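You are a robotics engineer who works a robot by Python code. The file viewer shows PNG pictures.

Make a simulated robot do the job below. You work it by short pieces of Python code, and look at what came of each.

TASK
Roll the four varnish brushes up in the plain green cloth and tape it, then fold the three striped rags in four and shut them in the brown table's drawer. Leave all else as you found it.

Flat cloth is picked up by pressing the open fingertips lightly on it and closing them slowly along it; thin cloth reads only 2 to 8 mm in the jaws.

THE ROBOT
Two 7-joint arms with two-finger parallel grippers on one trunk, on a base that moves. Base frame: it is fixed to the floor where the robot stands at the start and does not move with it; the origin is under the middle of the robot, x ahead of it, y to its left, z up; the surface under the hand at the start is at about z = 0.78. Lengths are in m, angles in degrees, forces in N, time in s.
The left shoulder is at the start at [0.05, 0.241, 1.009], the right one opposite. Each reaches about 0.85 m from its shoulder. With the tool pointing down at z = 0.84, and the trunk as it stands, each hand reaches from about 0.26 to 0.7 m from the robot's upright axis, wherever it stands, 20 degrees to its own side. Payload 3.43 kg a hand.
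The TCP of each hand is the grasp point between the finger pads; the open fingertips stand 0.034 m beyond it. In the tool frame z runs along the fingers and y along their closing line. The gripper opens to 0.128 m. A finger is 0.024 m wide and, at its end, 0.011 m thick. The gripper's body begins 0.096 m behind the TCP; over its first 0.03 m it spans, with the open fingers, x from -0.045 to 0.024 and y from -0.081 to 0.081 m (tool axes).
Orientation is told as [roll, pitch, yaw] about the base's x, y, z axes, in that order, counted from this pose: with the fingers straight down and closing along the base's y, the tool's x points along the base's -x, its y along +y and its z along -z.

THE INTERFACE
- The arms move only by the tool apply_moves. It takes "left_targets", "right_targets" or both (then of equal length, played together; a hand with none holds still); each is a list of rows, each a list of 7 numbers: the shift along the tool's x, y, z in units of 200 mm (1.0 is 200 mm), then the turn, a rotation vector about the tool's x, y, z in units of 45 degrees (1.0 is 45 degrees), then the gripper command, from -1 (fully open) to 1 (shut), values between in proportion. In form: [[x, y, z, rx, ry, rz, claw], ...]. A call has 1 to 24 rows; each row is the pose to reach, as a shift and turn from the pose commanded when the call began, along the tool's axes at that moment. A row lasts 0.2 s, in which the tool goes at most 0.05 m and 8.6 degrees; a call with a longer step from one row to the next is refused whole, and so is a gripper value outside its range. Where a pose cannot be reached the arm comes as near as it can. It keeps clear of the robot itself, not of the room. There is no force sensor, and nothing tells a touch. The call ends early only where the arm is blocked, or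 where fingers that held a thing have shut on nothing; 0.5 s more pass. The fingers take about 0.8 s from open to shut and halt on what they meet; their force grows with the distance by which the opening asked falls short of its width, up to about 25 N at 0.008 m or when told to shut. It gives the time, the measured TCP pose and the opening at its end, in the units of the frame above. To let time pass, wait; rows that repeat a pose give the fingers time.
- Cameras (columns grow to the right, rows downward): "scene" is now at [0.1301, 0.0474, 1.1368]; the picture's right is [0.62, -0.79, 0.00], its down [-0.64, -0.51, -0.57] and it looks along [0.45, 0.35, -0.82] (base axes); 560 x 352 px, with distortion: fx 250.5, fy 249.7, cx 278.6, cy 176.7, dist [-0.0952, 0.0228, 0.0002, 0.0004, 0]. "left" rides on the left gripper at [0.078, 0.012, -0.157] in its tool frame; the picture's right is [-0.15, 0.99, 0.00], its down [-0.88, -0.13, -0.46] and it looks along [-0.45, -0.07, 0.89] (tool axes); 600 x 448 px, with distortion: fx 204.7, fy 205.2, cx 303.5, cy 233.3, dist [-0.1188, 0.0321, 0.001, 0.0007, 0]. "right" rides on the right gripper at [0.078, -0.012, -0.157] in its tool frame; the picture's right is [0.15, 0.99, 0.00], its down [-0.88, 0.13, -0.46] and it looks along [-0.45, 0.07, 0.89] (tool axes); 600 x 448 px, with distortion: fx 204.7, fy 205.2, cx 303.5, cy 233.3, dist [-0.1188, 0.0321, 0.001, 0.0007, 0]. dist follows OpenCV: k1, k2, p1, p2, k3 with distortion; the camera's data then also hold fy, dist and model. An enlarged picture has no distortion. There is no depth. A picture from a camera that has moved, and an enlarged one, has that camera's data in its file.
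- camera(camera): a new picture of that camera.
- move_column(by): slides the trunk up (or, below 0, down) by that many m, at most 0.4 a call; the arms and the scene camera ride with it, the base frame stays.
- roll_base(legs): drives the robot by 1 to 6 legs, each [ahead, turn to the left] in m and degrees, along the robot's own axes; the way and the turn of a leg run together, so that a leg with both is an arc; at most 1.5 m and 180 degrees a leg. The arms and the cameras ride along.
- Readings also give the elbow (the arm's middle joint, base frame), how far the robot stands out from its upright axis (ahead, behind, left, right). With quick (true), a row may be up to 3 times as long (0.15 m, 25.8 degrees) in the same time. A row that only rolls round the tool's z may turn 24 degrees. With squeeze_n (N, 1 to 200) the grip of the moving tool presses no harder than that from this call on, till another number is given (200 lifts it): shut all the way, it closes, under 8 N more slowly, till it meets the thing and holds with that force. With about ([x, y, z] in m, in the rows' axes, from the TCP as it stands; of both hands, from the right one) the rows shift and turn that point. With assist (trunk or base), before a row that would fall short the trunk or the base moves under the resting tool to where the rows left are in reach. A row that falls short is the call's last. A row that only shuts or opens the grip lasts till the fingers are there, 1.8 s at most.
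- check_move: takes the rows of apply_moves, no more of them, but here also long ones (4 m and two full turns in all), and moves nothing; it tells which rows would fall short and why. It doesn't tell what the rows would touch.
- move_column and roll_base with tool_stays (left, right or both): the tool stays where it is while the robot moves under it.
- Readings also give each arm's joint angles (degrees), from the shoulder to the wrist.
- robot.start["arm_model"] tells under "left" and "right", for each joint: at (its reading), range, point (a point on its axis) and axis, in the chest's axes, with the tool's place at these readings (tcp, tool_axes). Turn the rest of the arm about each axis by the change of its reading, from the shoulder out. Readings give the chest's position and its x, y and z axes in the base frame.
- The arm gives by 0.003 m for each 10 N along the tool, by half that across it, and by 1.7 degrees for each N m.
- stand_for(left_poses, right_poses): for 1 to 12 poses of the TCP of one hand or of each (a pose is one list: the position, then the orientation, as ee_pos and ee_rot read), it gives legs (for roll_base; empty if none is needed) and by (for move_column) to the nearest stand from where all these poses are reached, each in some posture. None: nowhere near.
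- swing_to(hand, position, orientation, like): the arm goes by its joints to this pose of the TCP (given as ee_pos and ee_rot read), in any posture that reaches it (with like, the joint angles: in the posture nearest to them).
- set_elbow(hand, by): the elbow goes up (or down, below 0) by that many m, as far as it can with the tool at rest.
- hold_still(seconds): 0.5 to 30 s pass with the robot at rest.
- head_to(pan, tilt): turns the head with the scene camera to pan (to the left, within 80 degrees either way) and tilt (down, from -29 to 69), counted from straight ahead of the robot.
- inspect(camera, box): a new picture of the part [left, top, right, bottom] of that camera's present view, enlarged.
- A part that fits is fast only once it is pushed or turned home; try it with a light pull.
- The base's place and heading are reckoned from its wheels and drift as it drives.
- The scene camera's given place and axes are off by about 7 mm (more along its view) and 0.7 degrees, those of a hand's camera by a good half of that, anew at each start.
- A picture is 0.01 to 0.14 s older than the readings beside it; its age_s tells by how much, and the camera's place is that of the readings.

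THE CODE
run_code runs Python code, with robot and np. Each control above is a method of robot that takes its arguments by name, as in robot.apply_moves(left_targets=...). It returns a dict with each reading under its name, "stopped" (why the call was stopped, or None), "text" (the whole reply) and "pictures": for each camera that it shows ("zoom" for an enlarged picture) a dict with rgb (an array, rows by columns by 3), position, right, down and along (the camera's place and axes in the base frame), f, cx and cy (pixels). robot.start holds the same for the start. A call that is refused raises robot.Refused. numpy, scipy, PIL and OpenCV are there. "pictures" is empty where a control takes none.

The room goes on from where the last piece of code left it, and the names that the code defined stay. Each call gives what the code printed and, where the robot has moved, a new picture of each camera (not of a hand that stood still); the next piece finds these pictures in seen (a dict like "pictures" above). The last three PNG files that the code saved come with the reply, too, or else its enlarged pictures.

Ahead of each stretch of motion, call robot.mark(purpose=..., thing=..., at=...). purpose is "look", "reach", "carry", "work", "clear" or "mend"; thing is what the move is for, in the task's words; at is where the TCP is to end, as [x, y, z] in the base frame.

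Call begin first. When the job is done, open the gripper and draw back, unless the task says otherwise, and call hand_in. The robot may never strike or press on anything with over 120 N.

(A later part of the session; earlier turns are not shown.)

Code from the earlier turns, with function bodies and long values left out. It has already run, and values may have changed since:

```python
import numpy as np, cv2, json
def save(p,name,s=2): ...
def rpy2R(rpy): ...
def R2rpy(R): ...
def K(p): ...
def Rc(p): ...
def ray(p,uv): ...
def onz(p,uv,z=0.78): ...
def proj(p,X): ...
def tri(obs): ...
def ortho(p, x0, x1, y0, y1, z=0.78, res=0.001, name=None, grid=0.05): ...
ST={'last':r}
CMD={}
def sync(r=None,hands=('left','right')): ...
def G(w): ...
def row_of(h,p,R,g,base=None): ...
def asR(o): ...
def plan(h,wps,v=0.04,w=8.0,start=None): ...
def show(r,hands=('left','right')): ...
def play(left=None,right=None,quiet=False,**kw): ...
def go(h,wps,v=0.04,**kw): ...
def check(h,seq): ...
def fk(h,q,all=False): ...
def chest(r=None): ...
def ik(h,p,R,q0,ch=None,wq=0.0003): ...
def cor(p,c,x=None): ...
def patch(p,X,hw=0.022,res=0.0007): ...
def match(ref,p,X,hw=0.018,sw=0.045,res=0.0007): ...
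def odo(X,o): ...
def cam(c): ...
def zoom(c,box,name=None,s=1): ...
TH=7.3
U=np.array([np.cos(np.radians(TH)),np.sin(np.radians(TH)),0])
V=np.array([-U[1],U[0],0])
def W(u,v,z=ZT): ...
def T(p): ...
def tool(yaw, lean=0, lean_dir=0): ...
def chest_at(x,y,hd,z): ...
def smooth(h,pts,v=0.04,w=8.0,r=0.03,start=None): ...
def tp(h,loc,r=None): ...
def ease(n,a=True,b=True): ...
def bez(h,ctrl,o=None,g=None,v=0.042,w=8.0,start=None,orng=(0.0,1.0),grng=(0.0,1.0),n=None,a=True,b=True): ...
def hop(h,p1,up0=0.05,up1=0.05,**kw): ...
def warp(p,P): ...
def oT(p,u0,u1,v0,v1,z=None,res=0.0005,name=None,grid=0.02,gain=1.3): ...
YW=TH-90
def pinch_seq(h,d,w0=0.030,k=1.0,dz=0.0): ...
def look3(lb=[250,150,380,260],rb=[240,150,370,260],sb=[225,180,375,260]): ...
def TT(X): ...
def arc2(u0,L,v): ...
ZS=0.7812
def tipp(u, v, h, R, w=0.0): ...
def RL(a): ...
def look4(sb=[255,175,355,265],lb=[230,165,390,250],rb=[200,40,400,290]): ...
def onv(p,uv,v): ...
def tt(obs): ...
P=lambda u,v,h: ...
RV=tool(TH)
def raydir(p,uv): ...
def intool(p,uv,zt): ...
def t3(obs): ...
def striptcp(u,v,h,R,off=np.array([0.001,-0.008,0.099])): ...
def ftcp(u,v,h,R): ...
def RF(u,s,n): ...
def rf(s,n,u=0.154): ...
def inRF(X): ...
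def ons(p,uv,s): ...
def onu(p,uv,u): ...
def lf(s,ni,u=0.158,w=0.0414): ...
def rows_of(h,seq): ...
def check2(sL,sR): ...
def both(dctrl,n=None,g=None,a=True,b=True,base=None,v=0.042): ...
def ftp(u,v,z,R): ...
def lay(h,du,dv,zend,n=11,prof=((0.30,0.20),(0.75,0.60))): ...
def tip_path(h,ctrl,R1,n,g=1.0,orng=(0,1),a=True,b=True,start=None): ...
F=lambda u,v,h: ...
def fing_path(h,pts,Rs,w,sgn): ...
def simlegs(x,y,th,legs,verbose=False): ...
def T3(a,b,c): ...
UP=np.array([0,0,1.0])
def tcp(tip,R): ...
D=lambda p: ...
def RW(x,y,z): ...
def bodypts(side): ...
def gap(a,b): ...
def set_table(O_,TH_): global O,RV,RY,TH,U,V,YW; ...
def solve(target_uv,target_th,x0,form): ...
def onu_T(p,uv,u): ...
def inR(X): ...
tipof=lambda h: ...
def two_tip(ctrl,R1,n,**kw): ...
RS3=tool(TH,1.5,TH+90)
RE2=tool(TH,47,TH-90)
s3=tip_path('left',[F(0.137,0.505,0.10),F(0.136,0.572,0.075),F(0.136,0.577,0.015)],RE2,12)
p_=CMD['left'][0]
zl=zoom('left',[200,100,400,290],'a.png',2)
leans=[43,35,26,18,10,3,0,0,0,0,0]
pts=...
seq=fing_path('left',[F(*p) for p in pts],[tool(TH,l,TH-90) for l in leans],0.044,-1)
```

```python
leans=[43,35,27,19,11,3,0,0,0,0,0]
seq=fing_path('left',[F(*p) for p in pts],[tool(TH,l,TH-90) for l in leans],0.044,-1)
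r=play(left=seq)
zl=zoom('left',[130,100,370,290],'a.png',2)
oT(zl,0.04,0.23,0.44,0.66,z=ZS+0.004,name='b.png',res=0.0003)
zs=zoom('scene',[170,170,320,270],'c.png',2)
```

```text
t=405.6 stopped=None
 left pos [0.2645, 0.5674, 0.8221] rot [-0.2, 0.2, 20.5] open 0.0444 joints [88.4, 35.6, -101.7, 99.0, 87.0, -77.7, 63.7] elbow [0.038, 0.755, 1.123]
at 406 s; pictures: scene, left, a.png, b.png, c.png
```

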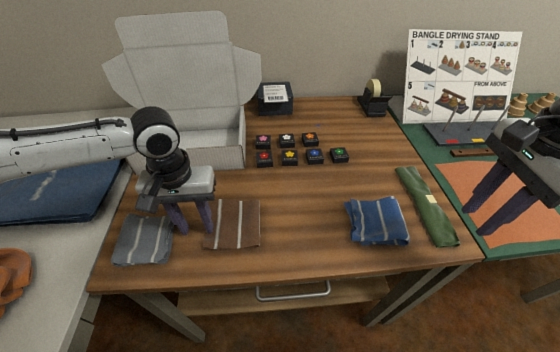

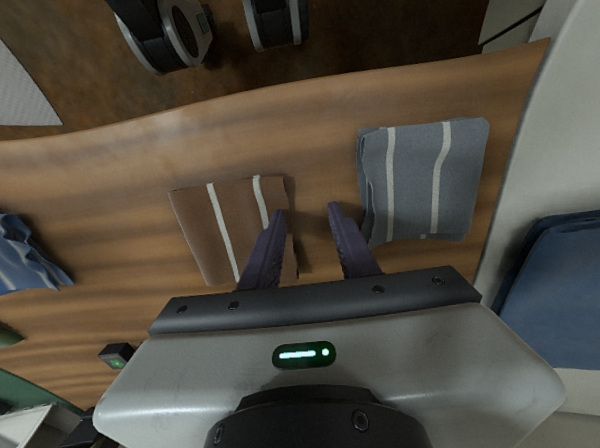

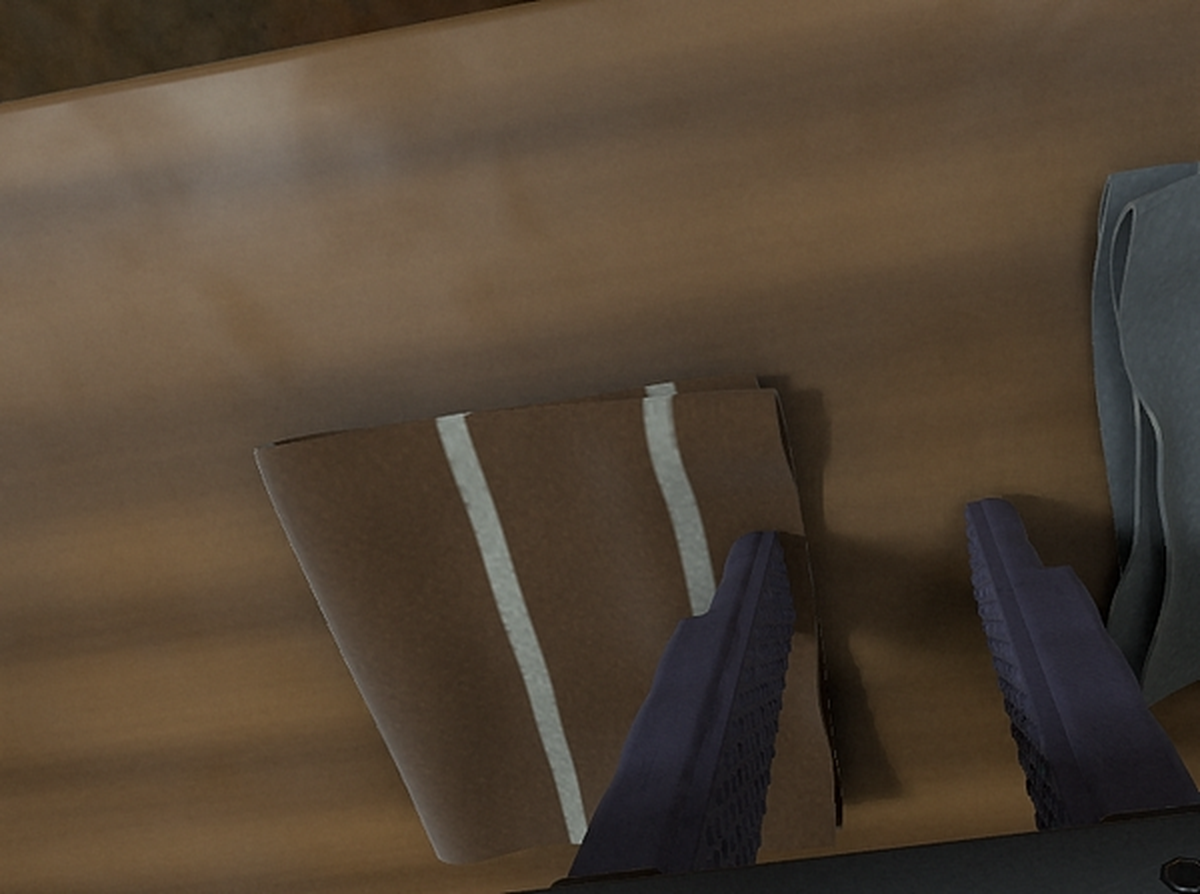

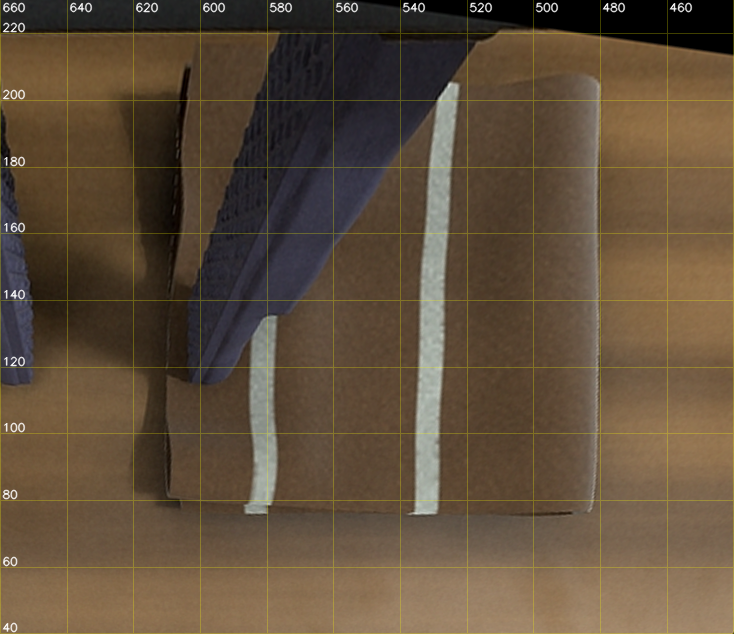

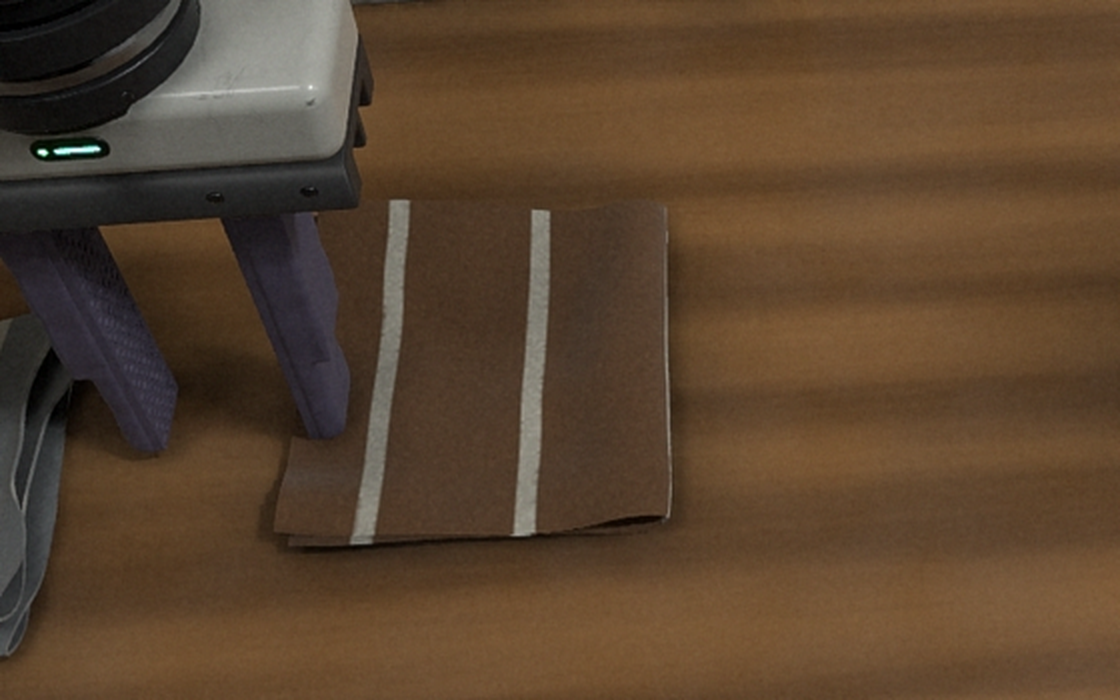

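```python
def vcheck(h,poses,d):
    seq=[(p+d*U,R,g) for p,R,g in poses]
    r=robot.check_move(**{h+'_targets':[row_of(h,*s) for s in seq]}); return r['text'][:330]
def Rl(a): return tool(YW,a,TH)
for d in (0.12,0.15,0.18):
    B=W(-0.01,0.40,0.70)
    ps=[(B-0.08*Rl(50)[:,2],Rl(50),0),(B-0.012*Rl(50)[:,2],Rl(50),0)]
    for pull,l in ((0.05,50),(0.10,40),(0.15,28),(0.19,18),(0.23,10)):
        ps.append((B-pull*U-0.012*Rl(l)[:,2],Rl(l),0))
    ps.append((B-0.23*U+0.1*UP,Rl(5),0))
    print(d,'pull',vcheck('right',ps,d))
    ps=[(W(0.115,0.165,0.90),RV,0),(W(0.115,0.165,0.813),RV,0),(W(0.115,0.165,0.96),RV,0),(W(-0.09,0.30,0.85),RV,0),(W(-0.09,0.21,0.705),RV,0)]
    print(d,'blue',vcheck('right',ps,d))
    ps=[(W(0.105,0.80,0.90),RV,0),(W(0.105,0.80,0.813),RV,0),(W(0.105,0.80,0.96),RV,0),(W(-0.09,0.53,0.85),RV,0),(W(-0.09,0.62,0.705),RV,0),(W(-0.09,0.62,0.9),RV,0),(W(0.138,0.50,0.9),RV,0),(W(0.138,0.50,0.813),RV,0)]
    print(d,'grey',vcheck('left',ps,d))
```

```text
0.12 pull right hand would fall short: row 7, 8 (row 7: the arm would meet the robot's body; short by 0.005 m and 1.0 degrees; the last pose is in reach with the trunk moved by -0.05 m; with assist the robot looks for a place from which the rows are in reach)
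0.12 blue every row is in reach
0.12 grey every row is in reach
0.15 pull every row is in reach
0.15 blue every row is in reach
0.15 grey left hand would fall short: row 8 (row 8: the arm is stretched; short by 0.054 m and 0.0 degrees; the last pose is in reach with the trunk moved by -0.1 m; with assist the robot looks for a place from which the rows are in reach)
0.18 pull every row is in reach
0.18 blue every row is in reach
0.18 grey left hand would fall short: row 7, 8 (row 7: the arm is stretched; short by 0.029 m and 0.0 degrees; no clear posture reaches the last pose from here; it does with the base 0.1 m ahead and 0.0 to the left; it does with the tool turned by [10.0, -28.0, 0.0] degrees about the base axes; with assist the robot looks for a place from
at 406 s; pictures: scene
```

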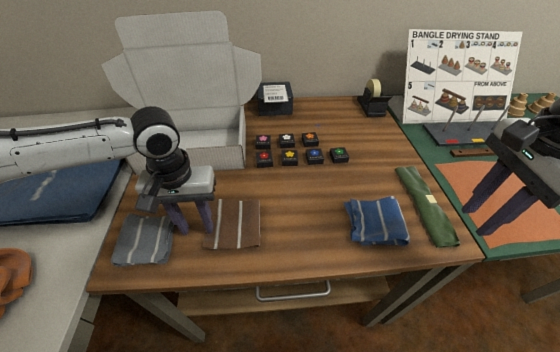

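```python
print(tt if False else '', np.round(T(onz(zs,(668/2,360/2),ZS+0.007)),4), np.round(T(onz(zs,(668/2,520/2),ZS+0.007)),4), np.round(T(onz(zs,(668/2,205/2),ZS+0.007)),4))
w0=0.036
qL=ftp(0.138,0.481+w0/2,0.8128,RS3)
hov=qL+0.024*UP
sL=bez('left',[CMD['left'][0]+0.045*UP,qL+0.055*UP,hov],o=RS3,g=G(w0),grng=(0.3,0.8),n=8)
robot.mark(purpose='reach',thing='brown striped rag',at=[float(x) for x in qL])
r=play(left=sL)
zl=zoom('left',[230,130,430,280],'a.png',2)
oT(zl,0.05,0.23,0.44,0.64,z=ZS+0.007,name='b.png',res=0.00025)
```

```text
[0.1321 0.4853 0.7882] [0.0738 0.4871 0.7882] [0.1975 0.4833 0.7882]
t=407.7 stopped=None
 left pos [0.3217, 0.4525, 0.8365] rot [1.6, 0.3, 20.6] open 0.0354 joints [88.6, 12.4, -99.5, 83.0, 89.6, -81.7, 70.7] elbow [0.12, 0.66, 1.124]
at 408 s; pictures: scene, left, a.png, b.png
```

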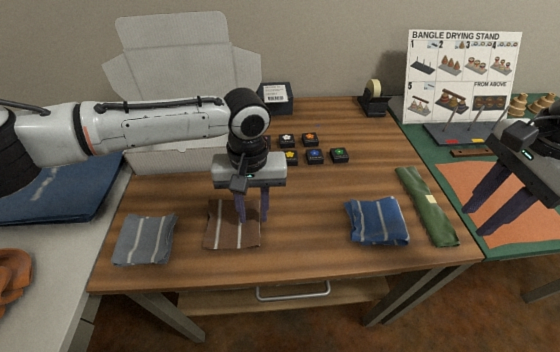

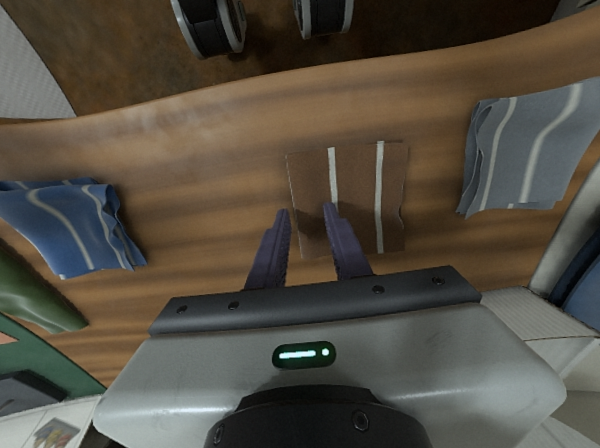

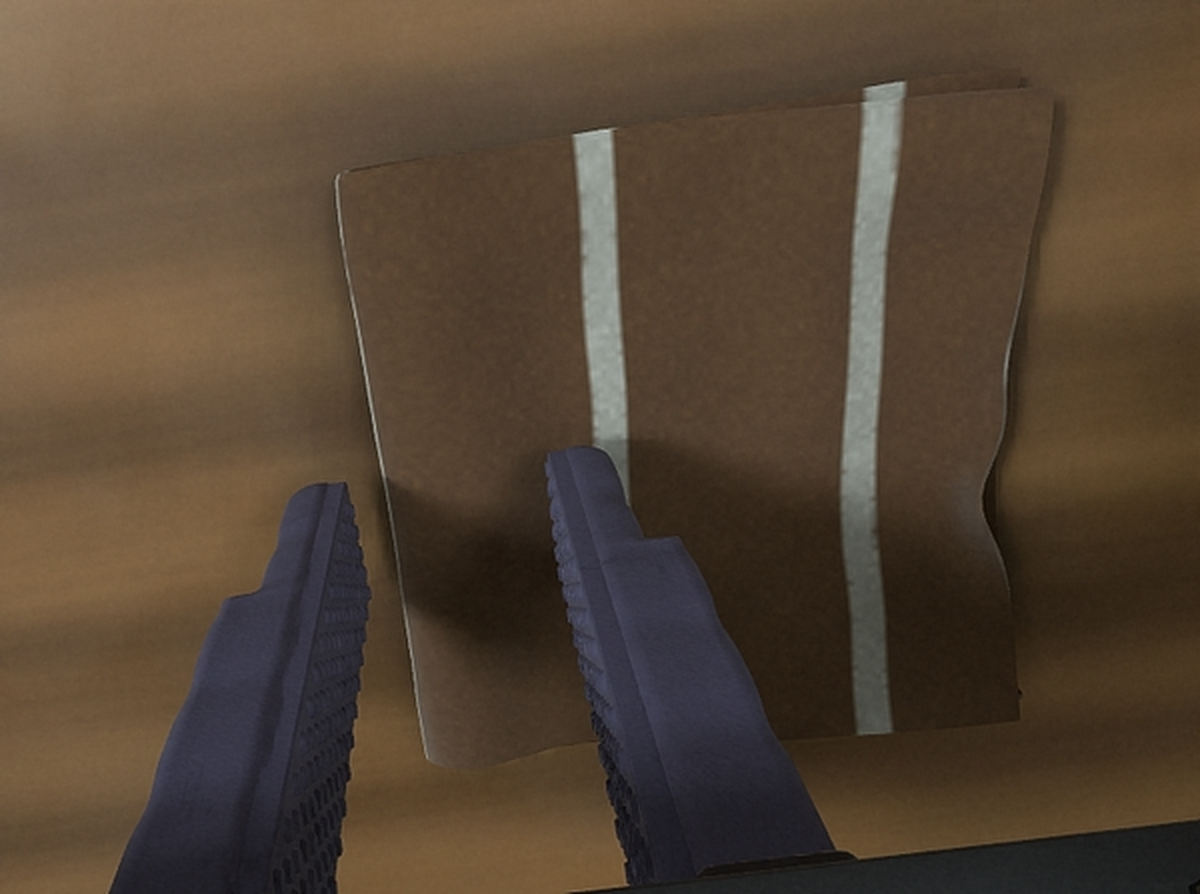

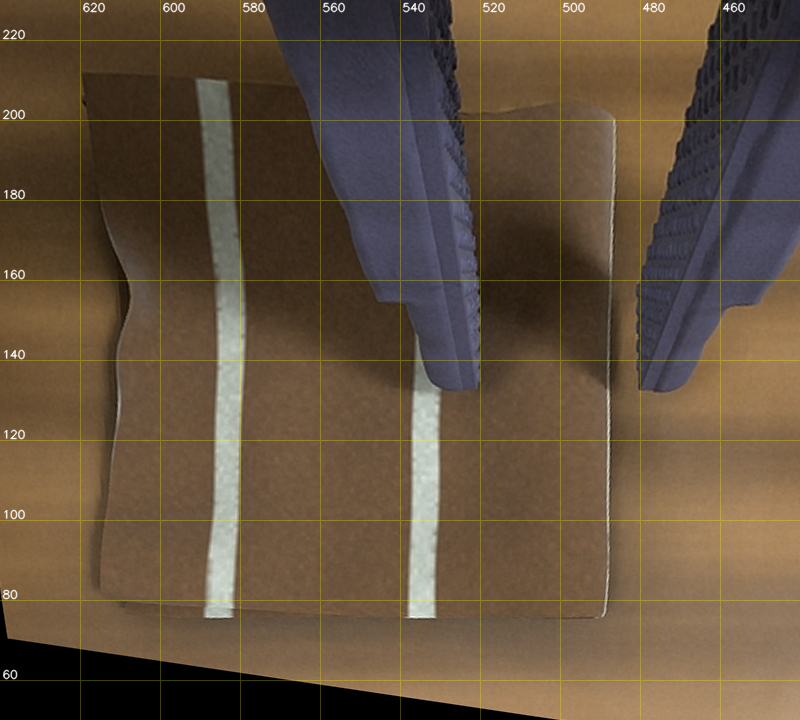

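```python
RS4=tool(TH,4,TH+90)
qL=ftp(0.139,0.4835+w0/2,0.8142,RS4)
r=play(left=bez('left',[qL],o=RS4,g=G(w0),n=4),quiet=True)
print(np.round(T(r['left_ee_pos']),4), np.round(T(qL),4))
r=play(left=pinch_seq('left',V,w0,k=0.9))
zl=zoom('left',[230,130,430,280],'a.png',2)
zs=zoom('scene',[170,170,320,270],'c.png',2)
```

```text
[0.1394 0.4987 0.8162] [0.139  0.4991 0.8141]
t=411.1 stopped=None
 left pos [0.3174, 0.4674, 0.8175] rot [3.7, -0.1, 20.1] open 0.0039 joints [87.1, 13.2, -101.0, 83.1, 87.2, -81.5, 70.1] elbow [0.118, 0.664, 1.115]
at 411 s; pictures: scene, left, a.png, c.png
```

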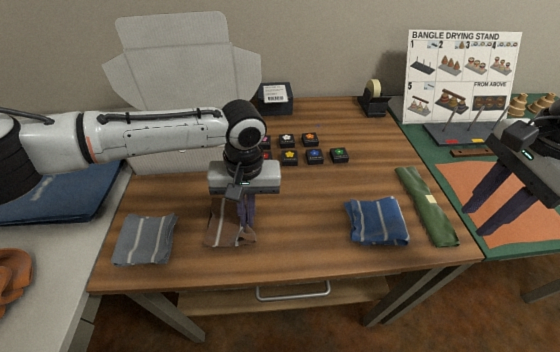

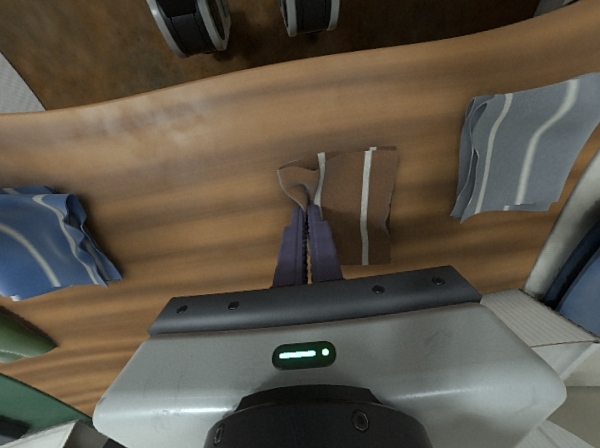

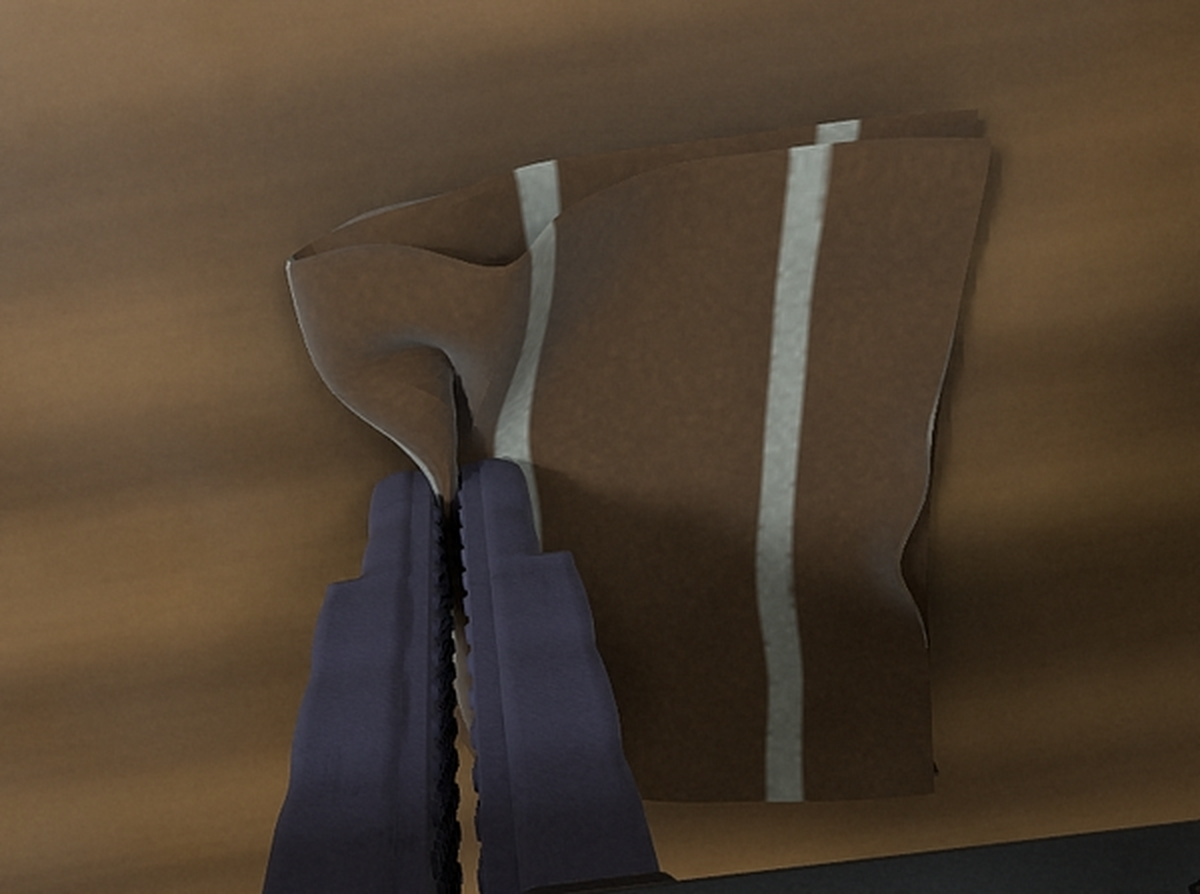

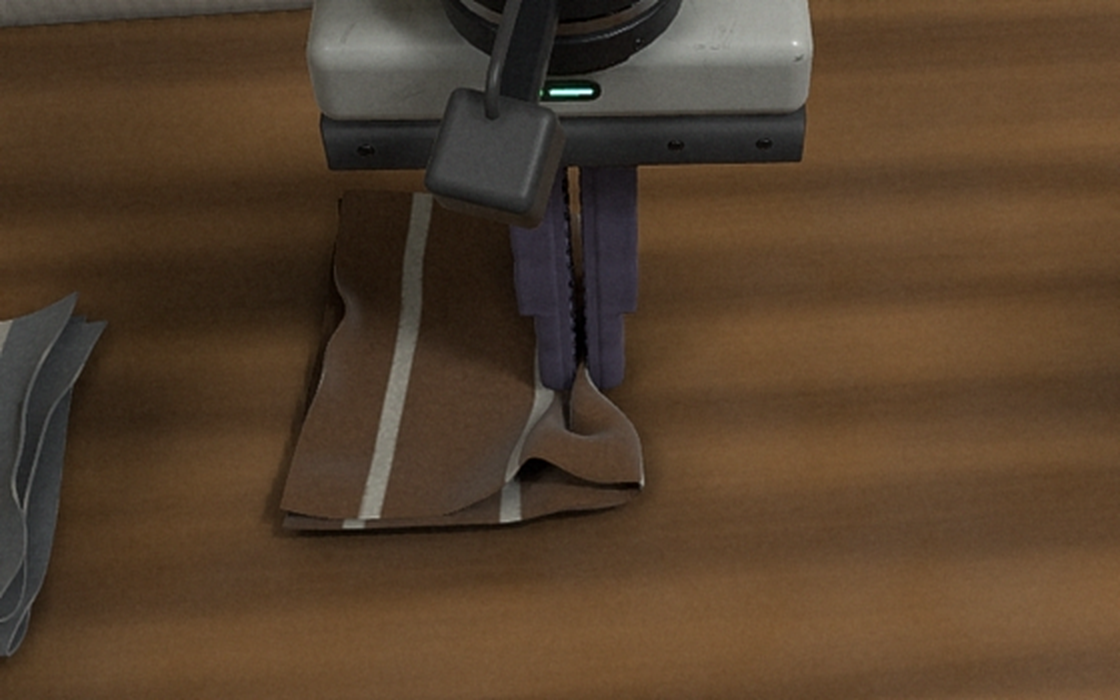

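```python
zs=zoom('scene',[222,205,266,250],'c.png',2)
zl=zoom('left',[268,150,348,230],'a.png',2)
tp=tipof('left')
for hh in (0,0.01,0.02,0.03):
    print(hh, np.round(proj(zs,np.array(r['left_ee_pos'])+0.034*rpy2R(r['left_ee_rot'])[:,2]-0.012*U+hh*UP),1)*2, np.round(proj(zl,np.array(r['left_ee_pos'])+0.034*rpy2R(r['left_ee_rot'])[:,2]-0.012*U+hh*UP),1)*2)
```

```text
0 [[602.4 331.8]] [[544.4 618. ]]
0.01 [[596.  295.6]] [[551.  653.8]]
0.02 [[589.4 258.4]] [[558.2 692.8]]
0.03 [[582.4 220. ]] [[566.  735.6]]
at 411 s; pictures: c.png, a.png
```

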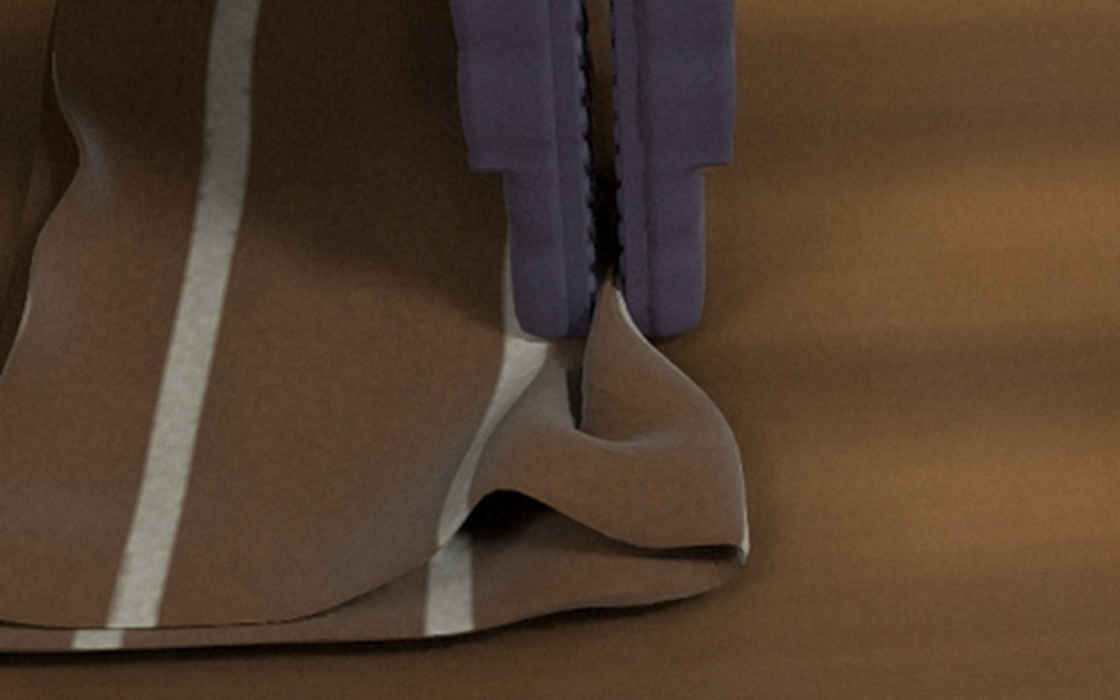

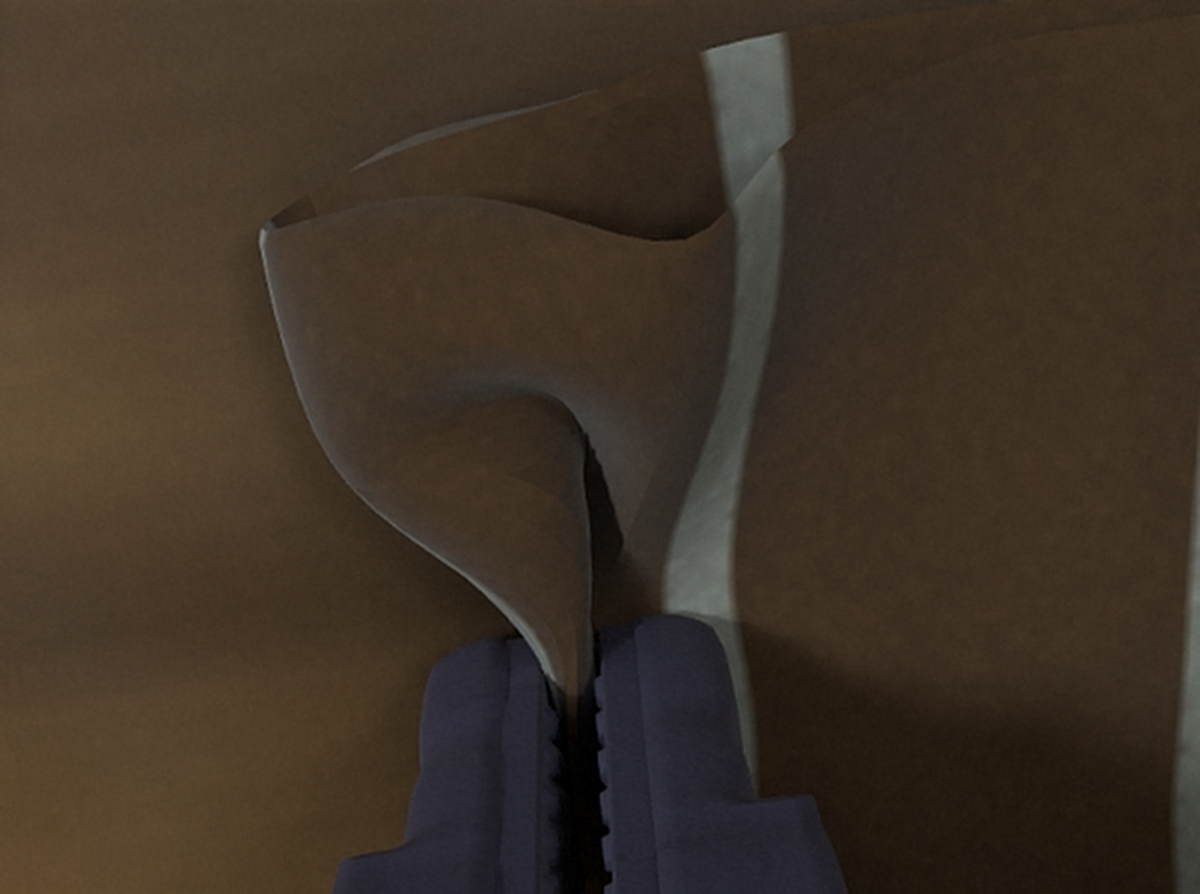

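```python
sL=tip_path('left',[F(0.139,0.515,0.06),F(0.145,0.54,0.12),F(0.155,0.59,0.15)],RV,9)
robot.mark(purpose='carry',thing='brown striped rag',at=[float(x) for x in sL[-1][0]])
r=play(left=sL)
zs=zoom('scene',[130,140,280,270],'c.png',2)
zl=zoom('left',[230,130,430,280],'a.png',2)
```

```text
t=413.3 stopped=None
 left pos [0.3059, 0.5445, 0.9652] rot [0.3, 0.0, 20.1] open 0.0037 joints [100.1, 27.6, -91.6, 89.0, 98.8, -93.5, 61.0] elbow [0.067, 0.724, 1.181]
at 416 s; pictures: scene, left, c.png, a.png
```

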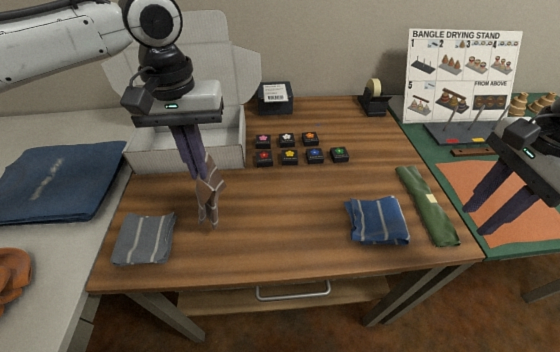

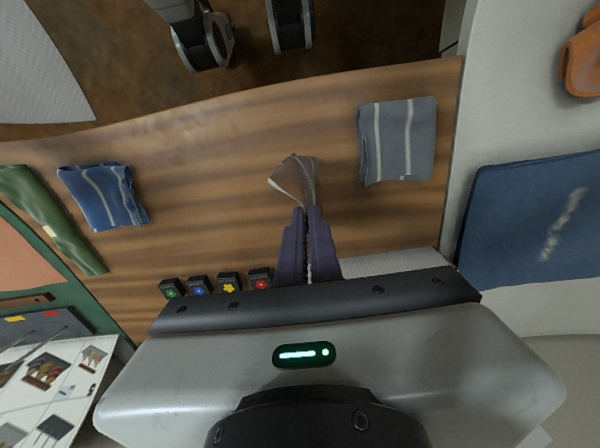

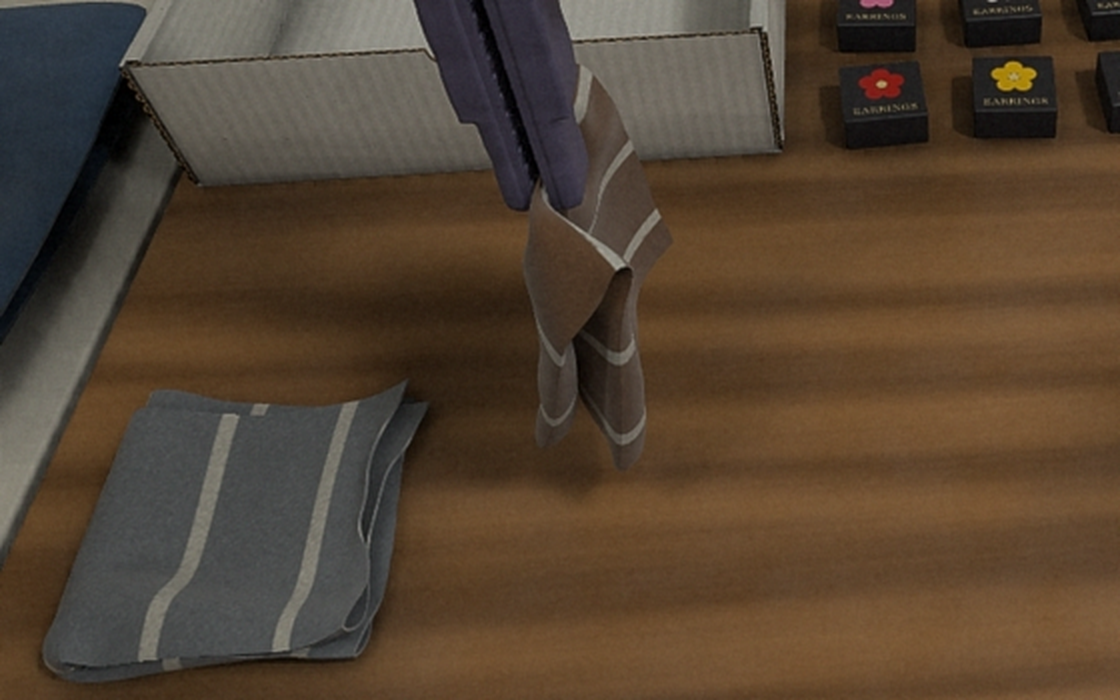

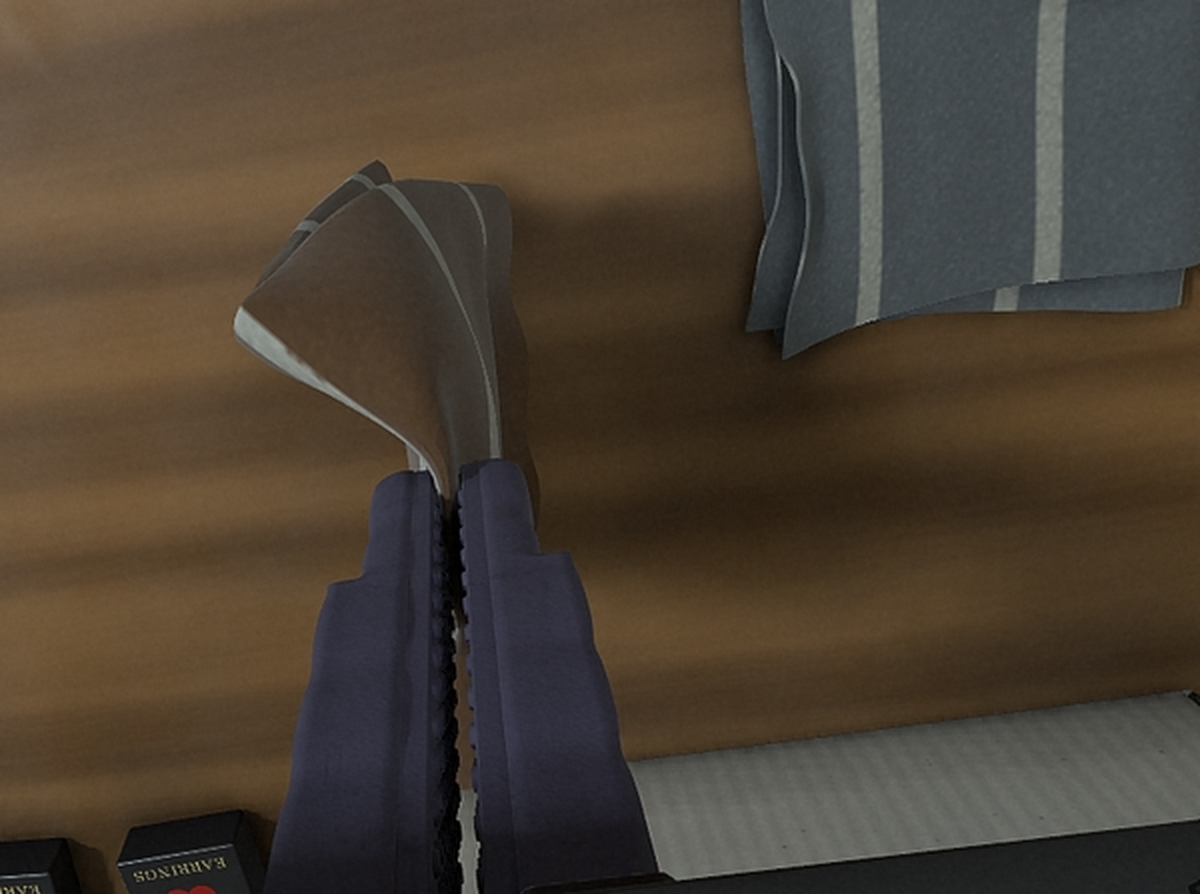

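```python
s_before=cam('scene')
zb1=zoom('scene',[70,250,150,310]); zb2=zoom('scene',[440,225,520,285]); zb3=zoom('scene',[240,120,360,180])
robot.mark(purpose='reach',thing="brown table's drawer",at=[float(x) for x in W(-0.02,0.40,0.708)])
r=robot.roll_base(legs=[[-0.15,0.0]]); ST['last']=r; sync(r); CMD['left'][2]=1.0
print(r['text'][-700:])
s1=cam('scene'); save(s1,'a.png',2)
```

```text
clock: 417.2
left_ee_pos: [0.1635, 0.4919, 0.9653]
left_ee_rot: [-0.1, 0.0, 20.2]
left_opening: 0.0037
left_joint angles: [100.0, 28.0, -91.5, 89.2, 98.8, -93.2, 60.9]
left_elbow: [-0.076, 0.673, 1.181]
right_ee_pos: [0.2071, -0.0143, 0.9453]
right_ee_rot: [0.0, 0.0, -69.7]
right_opening: 0.0357
right_joint angles: [89.4, 82.5, -79.5, 121.4, -84.9, 98.5, -50.5]
right_elbow: [0.0411, -0.261, 1.135]
trunk travel left (down, up): [-0.303, 0.098]
robot x, y, heading: [-0.256, 0.2121, 20.7]
stands out: [0.54, 0.28, 0.43, 0.61]
chest position: [-0.2543, 0.2114, 1.1321]
chest axes: [[0.9359, 0.3524, 0.0003], [-0.3524, 0.9359, 0.0], [-0.0002, -0.0001, 1.0]]
head pan, tilt: [-5.0, 47.9]
at 418 s; pictures: scene, right, left, a.png
```

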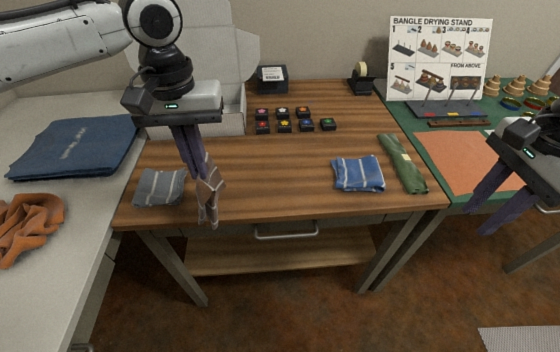

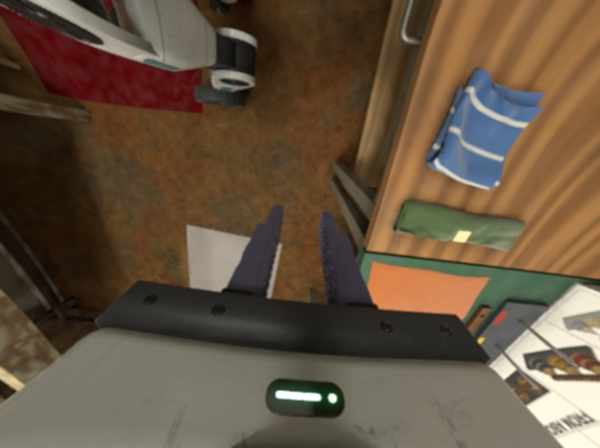

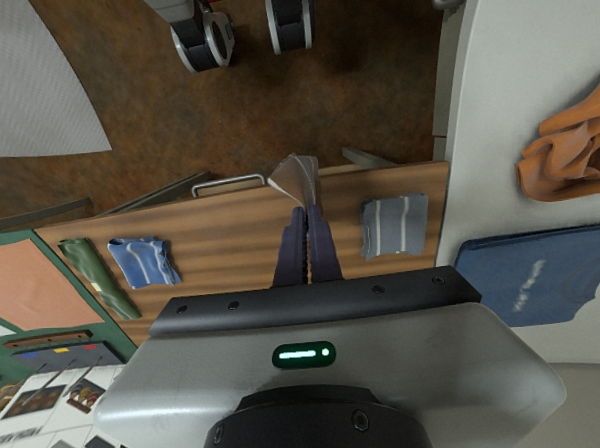

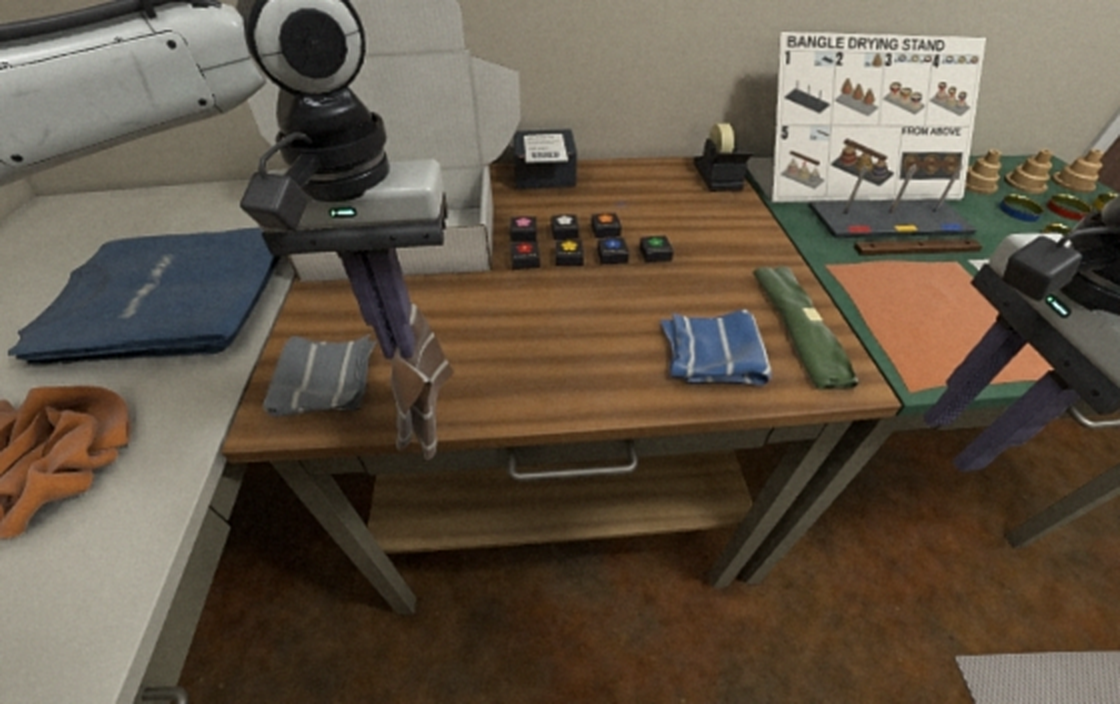

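```python
zs=zoom('scene',[245,205,335,255],'a.png',2)
zl=zoom('left',[180,150,280,220],'b.png',2)
zr=zoom('right',[370,0,460,66],'c.png',2)
```

```text
at 418 s; pictures: a.png, b.png, c.png
```

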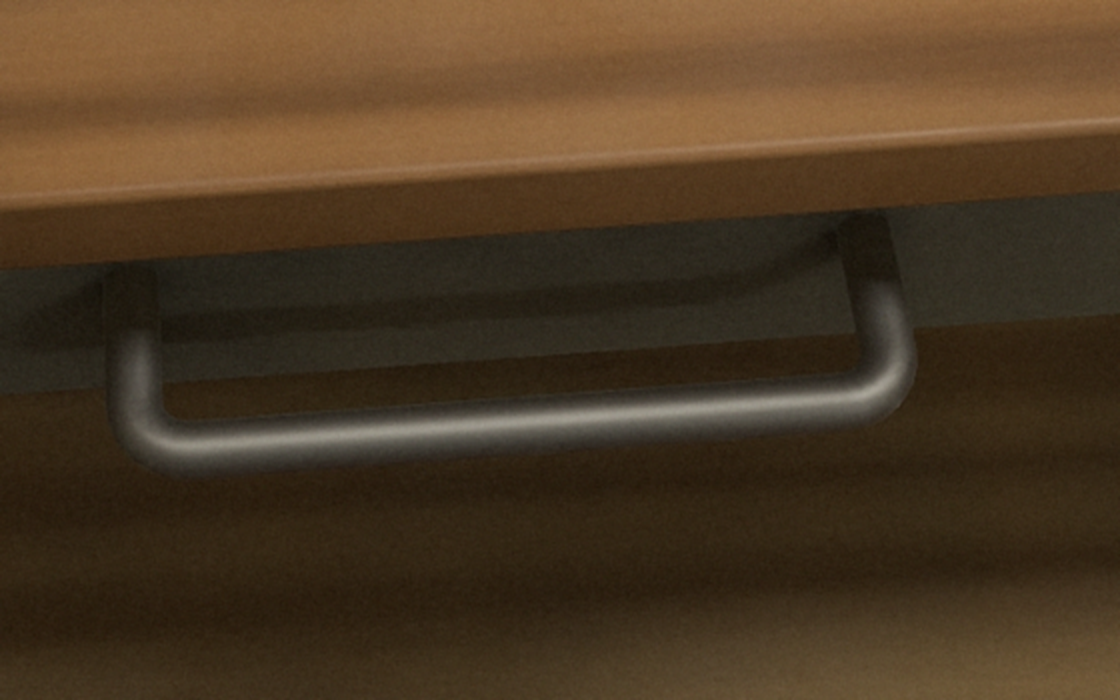

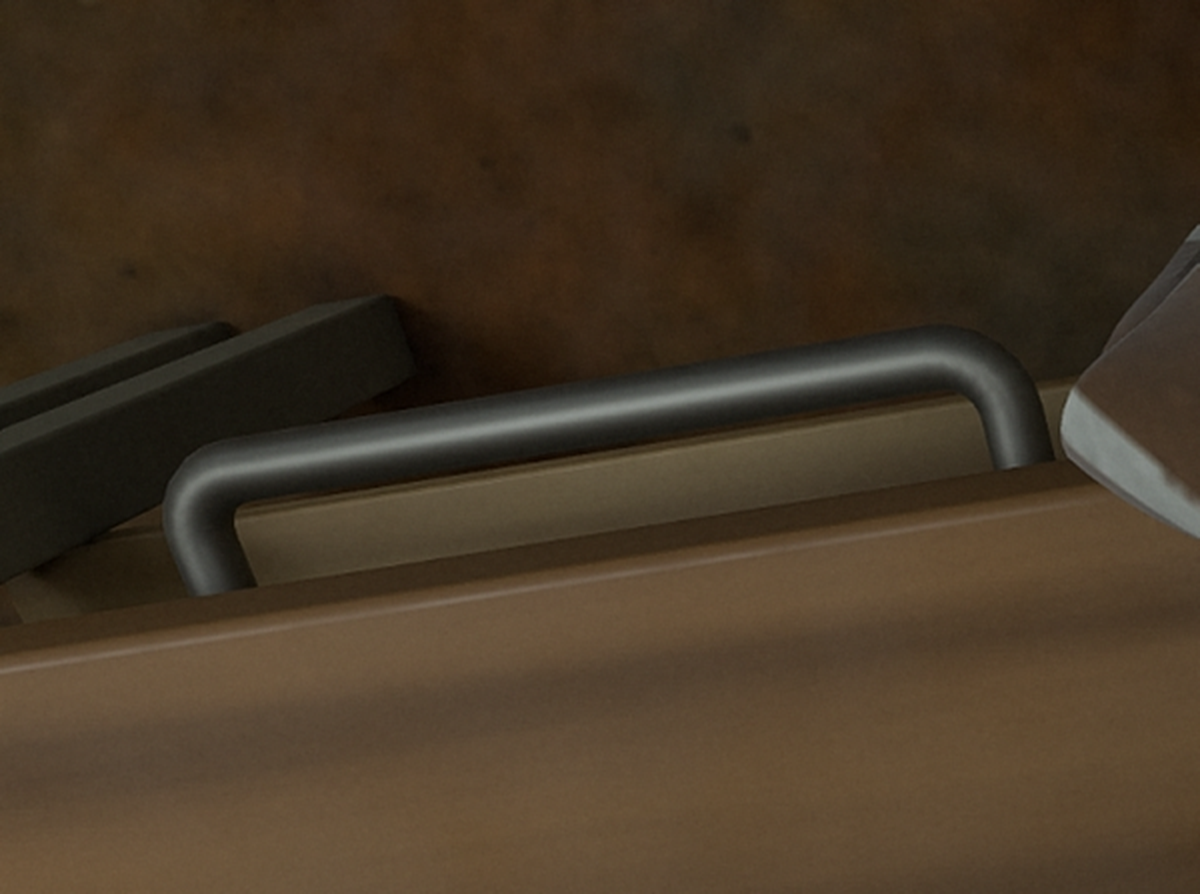

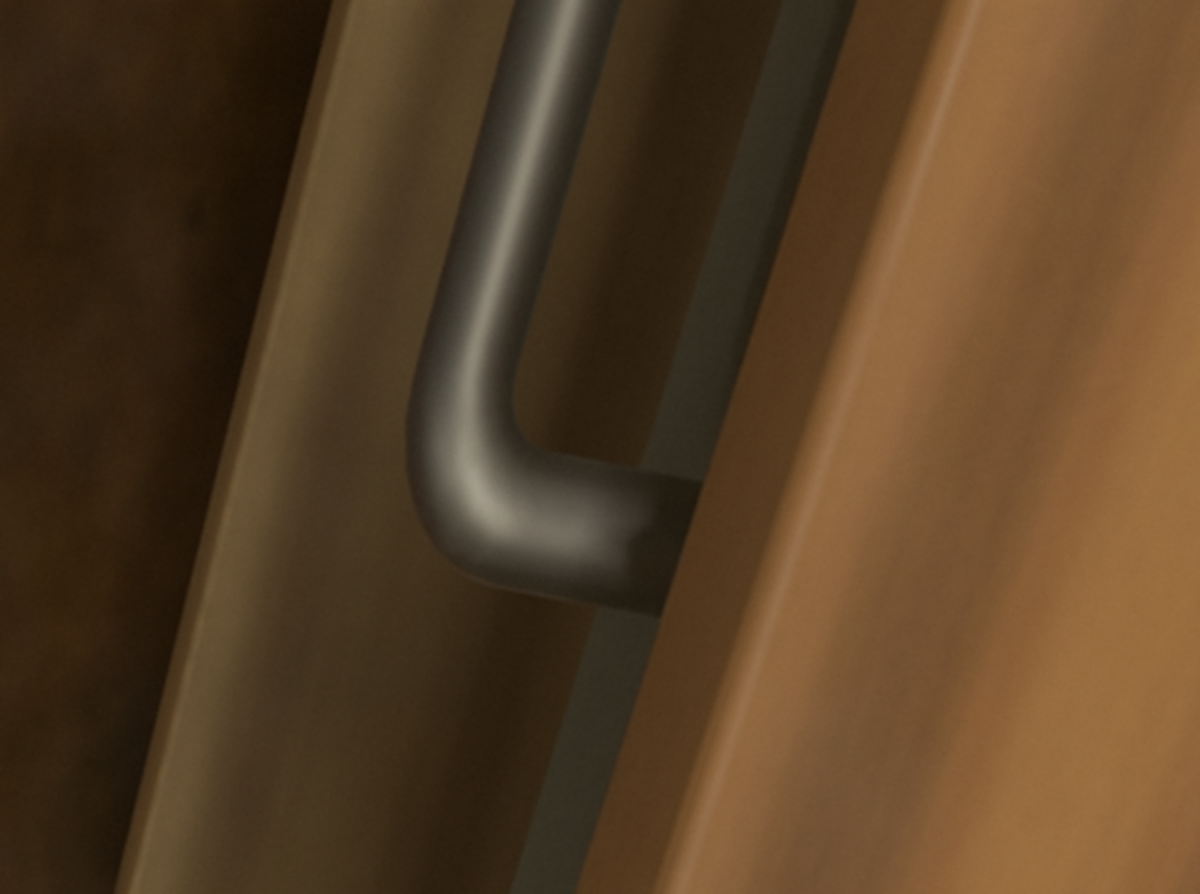

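```python
hR=t3([(zs,(897/2,396.5/2)),(zl,(185/2,479/2)),(zr,(436/2,501/2))]); hL=t3([(zs,(136/2,453/2)),(zl,(1003/2,343/2))])
print(hR,hL)
hR=np.array(hR[0] if isinstance(hR,tuple) else hR); hL=np.array(hL[0] if isinstance(hL,tuple) else hL)
print(np.round(T(hR),4),np.round(T(hL),4))
# table's top front edge
for p,pts in ((zs,[(0,207),(1120,124)]),(zl,[(0,668),(1090,487)]),(zr,[(975,0),(688,894)])):
    print([np.round(T(onz(p,(x/2,y/2),0.7795)),4) for x,y in pts])
z1=zoom('scene',[95,205,145,245],'a.png',2); z2=zoom('scene',[420,185,470,225],'b.png',2)
z3=zoom('right',[335,220,415,280],'c.png',2)
```

```text
[0.2375 0.2542 0.7001] [0.1837 0.4042 0.6928]
[-0.0098  0.3412  0.7001] [-0.008   0.5005  0.6928]
[array([-0.0019,  0.5196,  0.7795]), array([-0.0009,  0.3031,  0.7795])]
[array([0.0031, 0.347 , 0.7795]), array([0.0012, 0.5292, 0.7795])]
[array([0.0021, 0.3503, 0.7795]), array([0.0032, 0.2843, 0.7795])]
at 418 s; pictures: a.png, b.png, c.png
```

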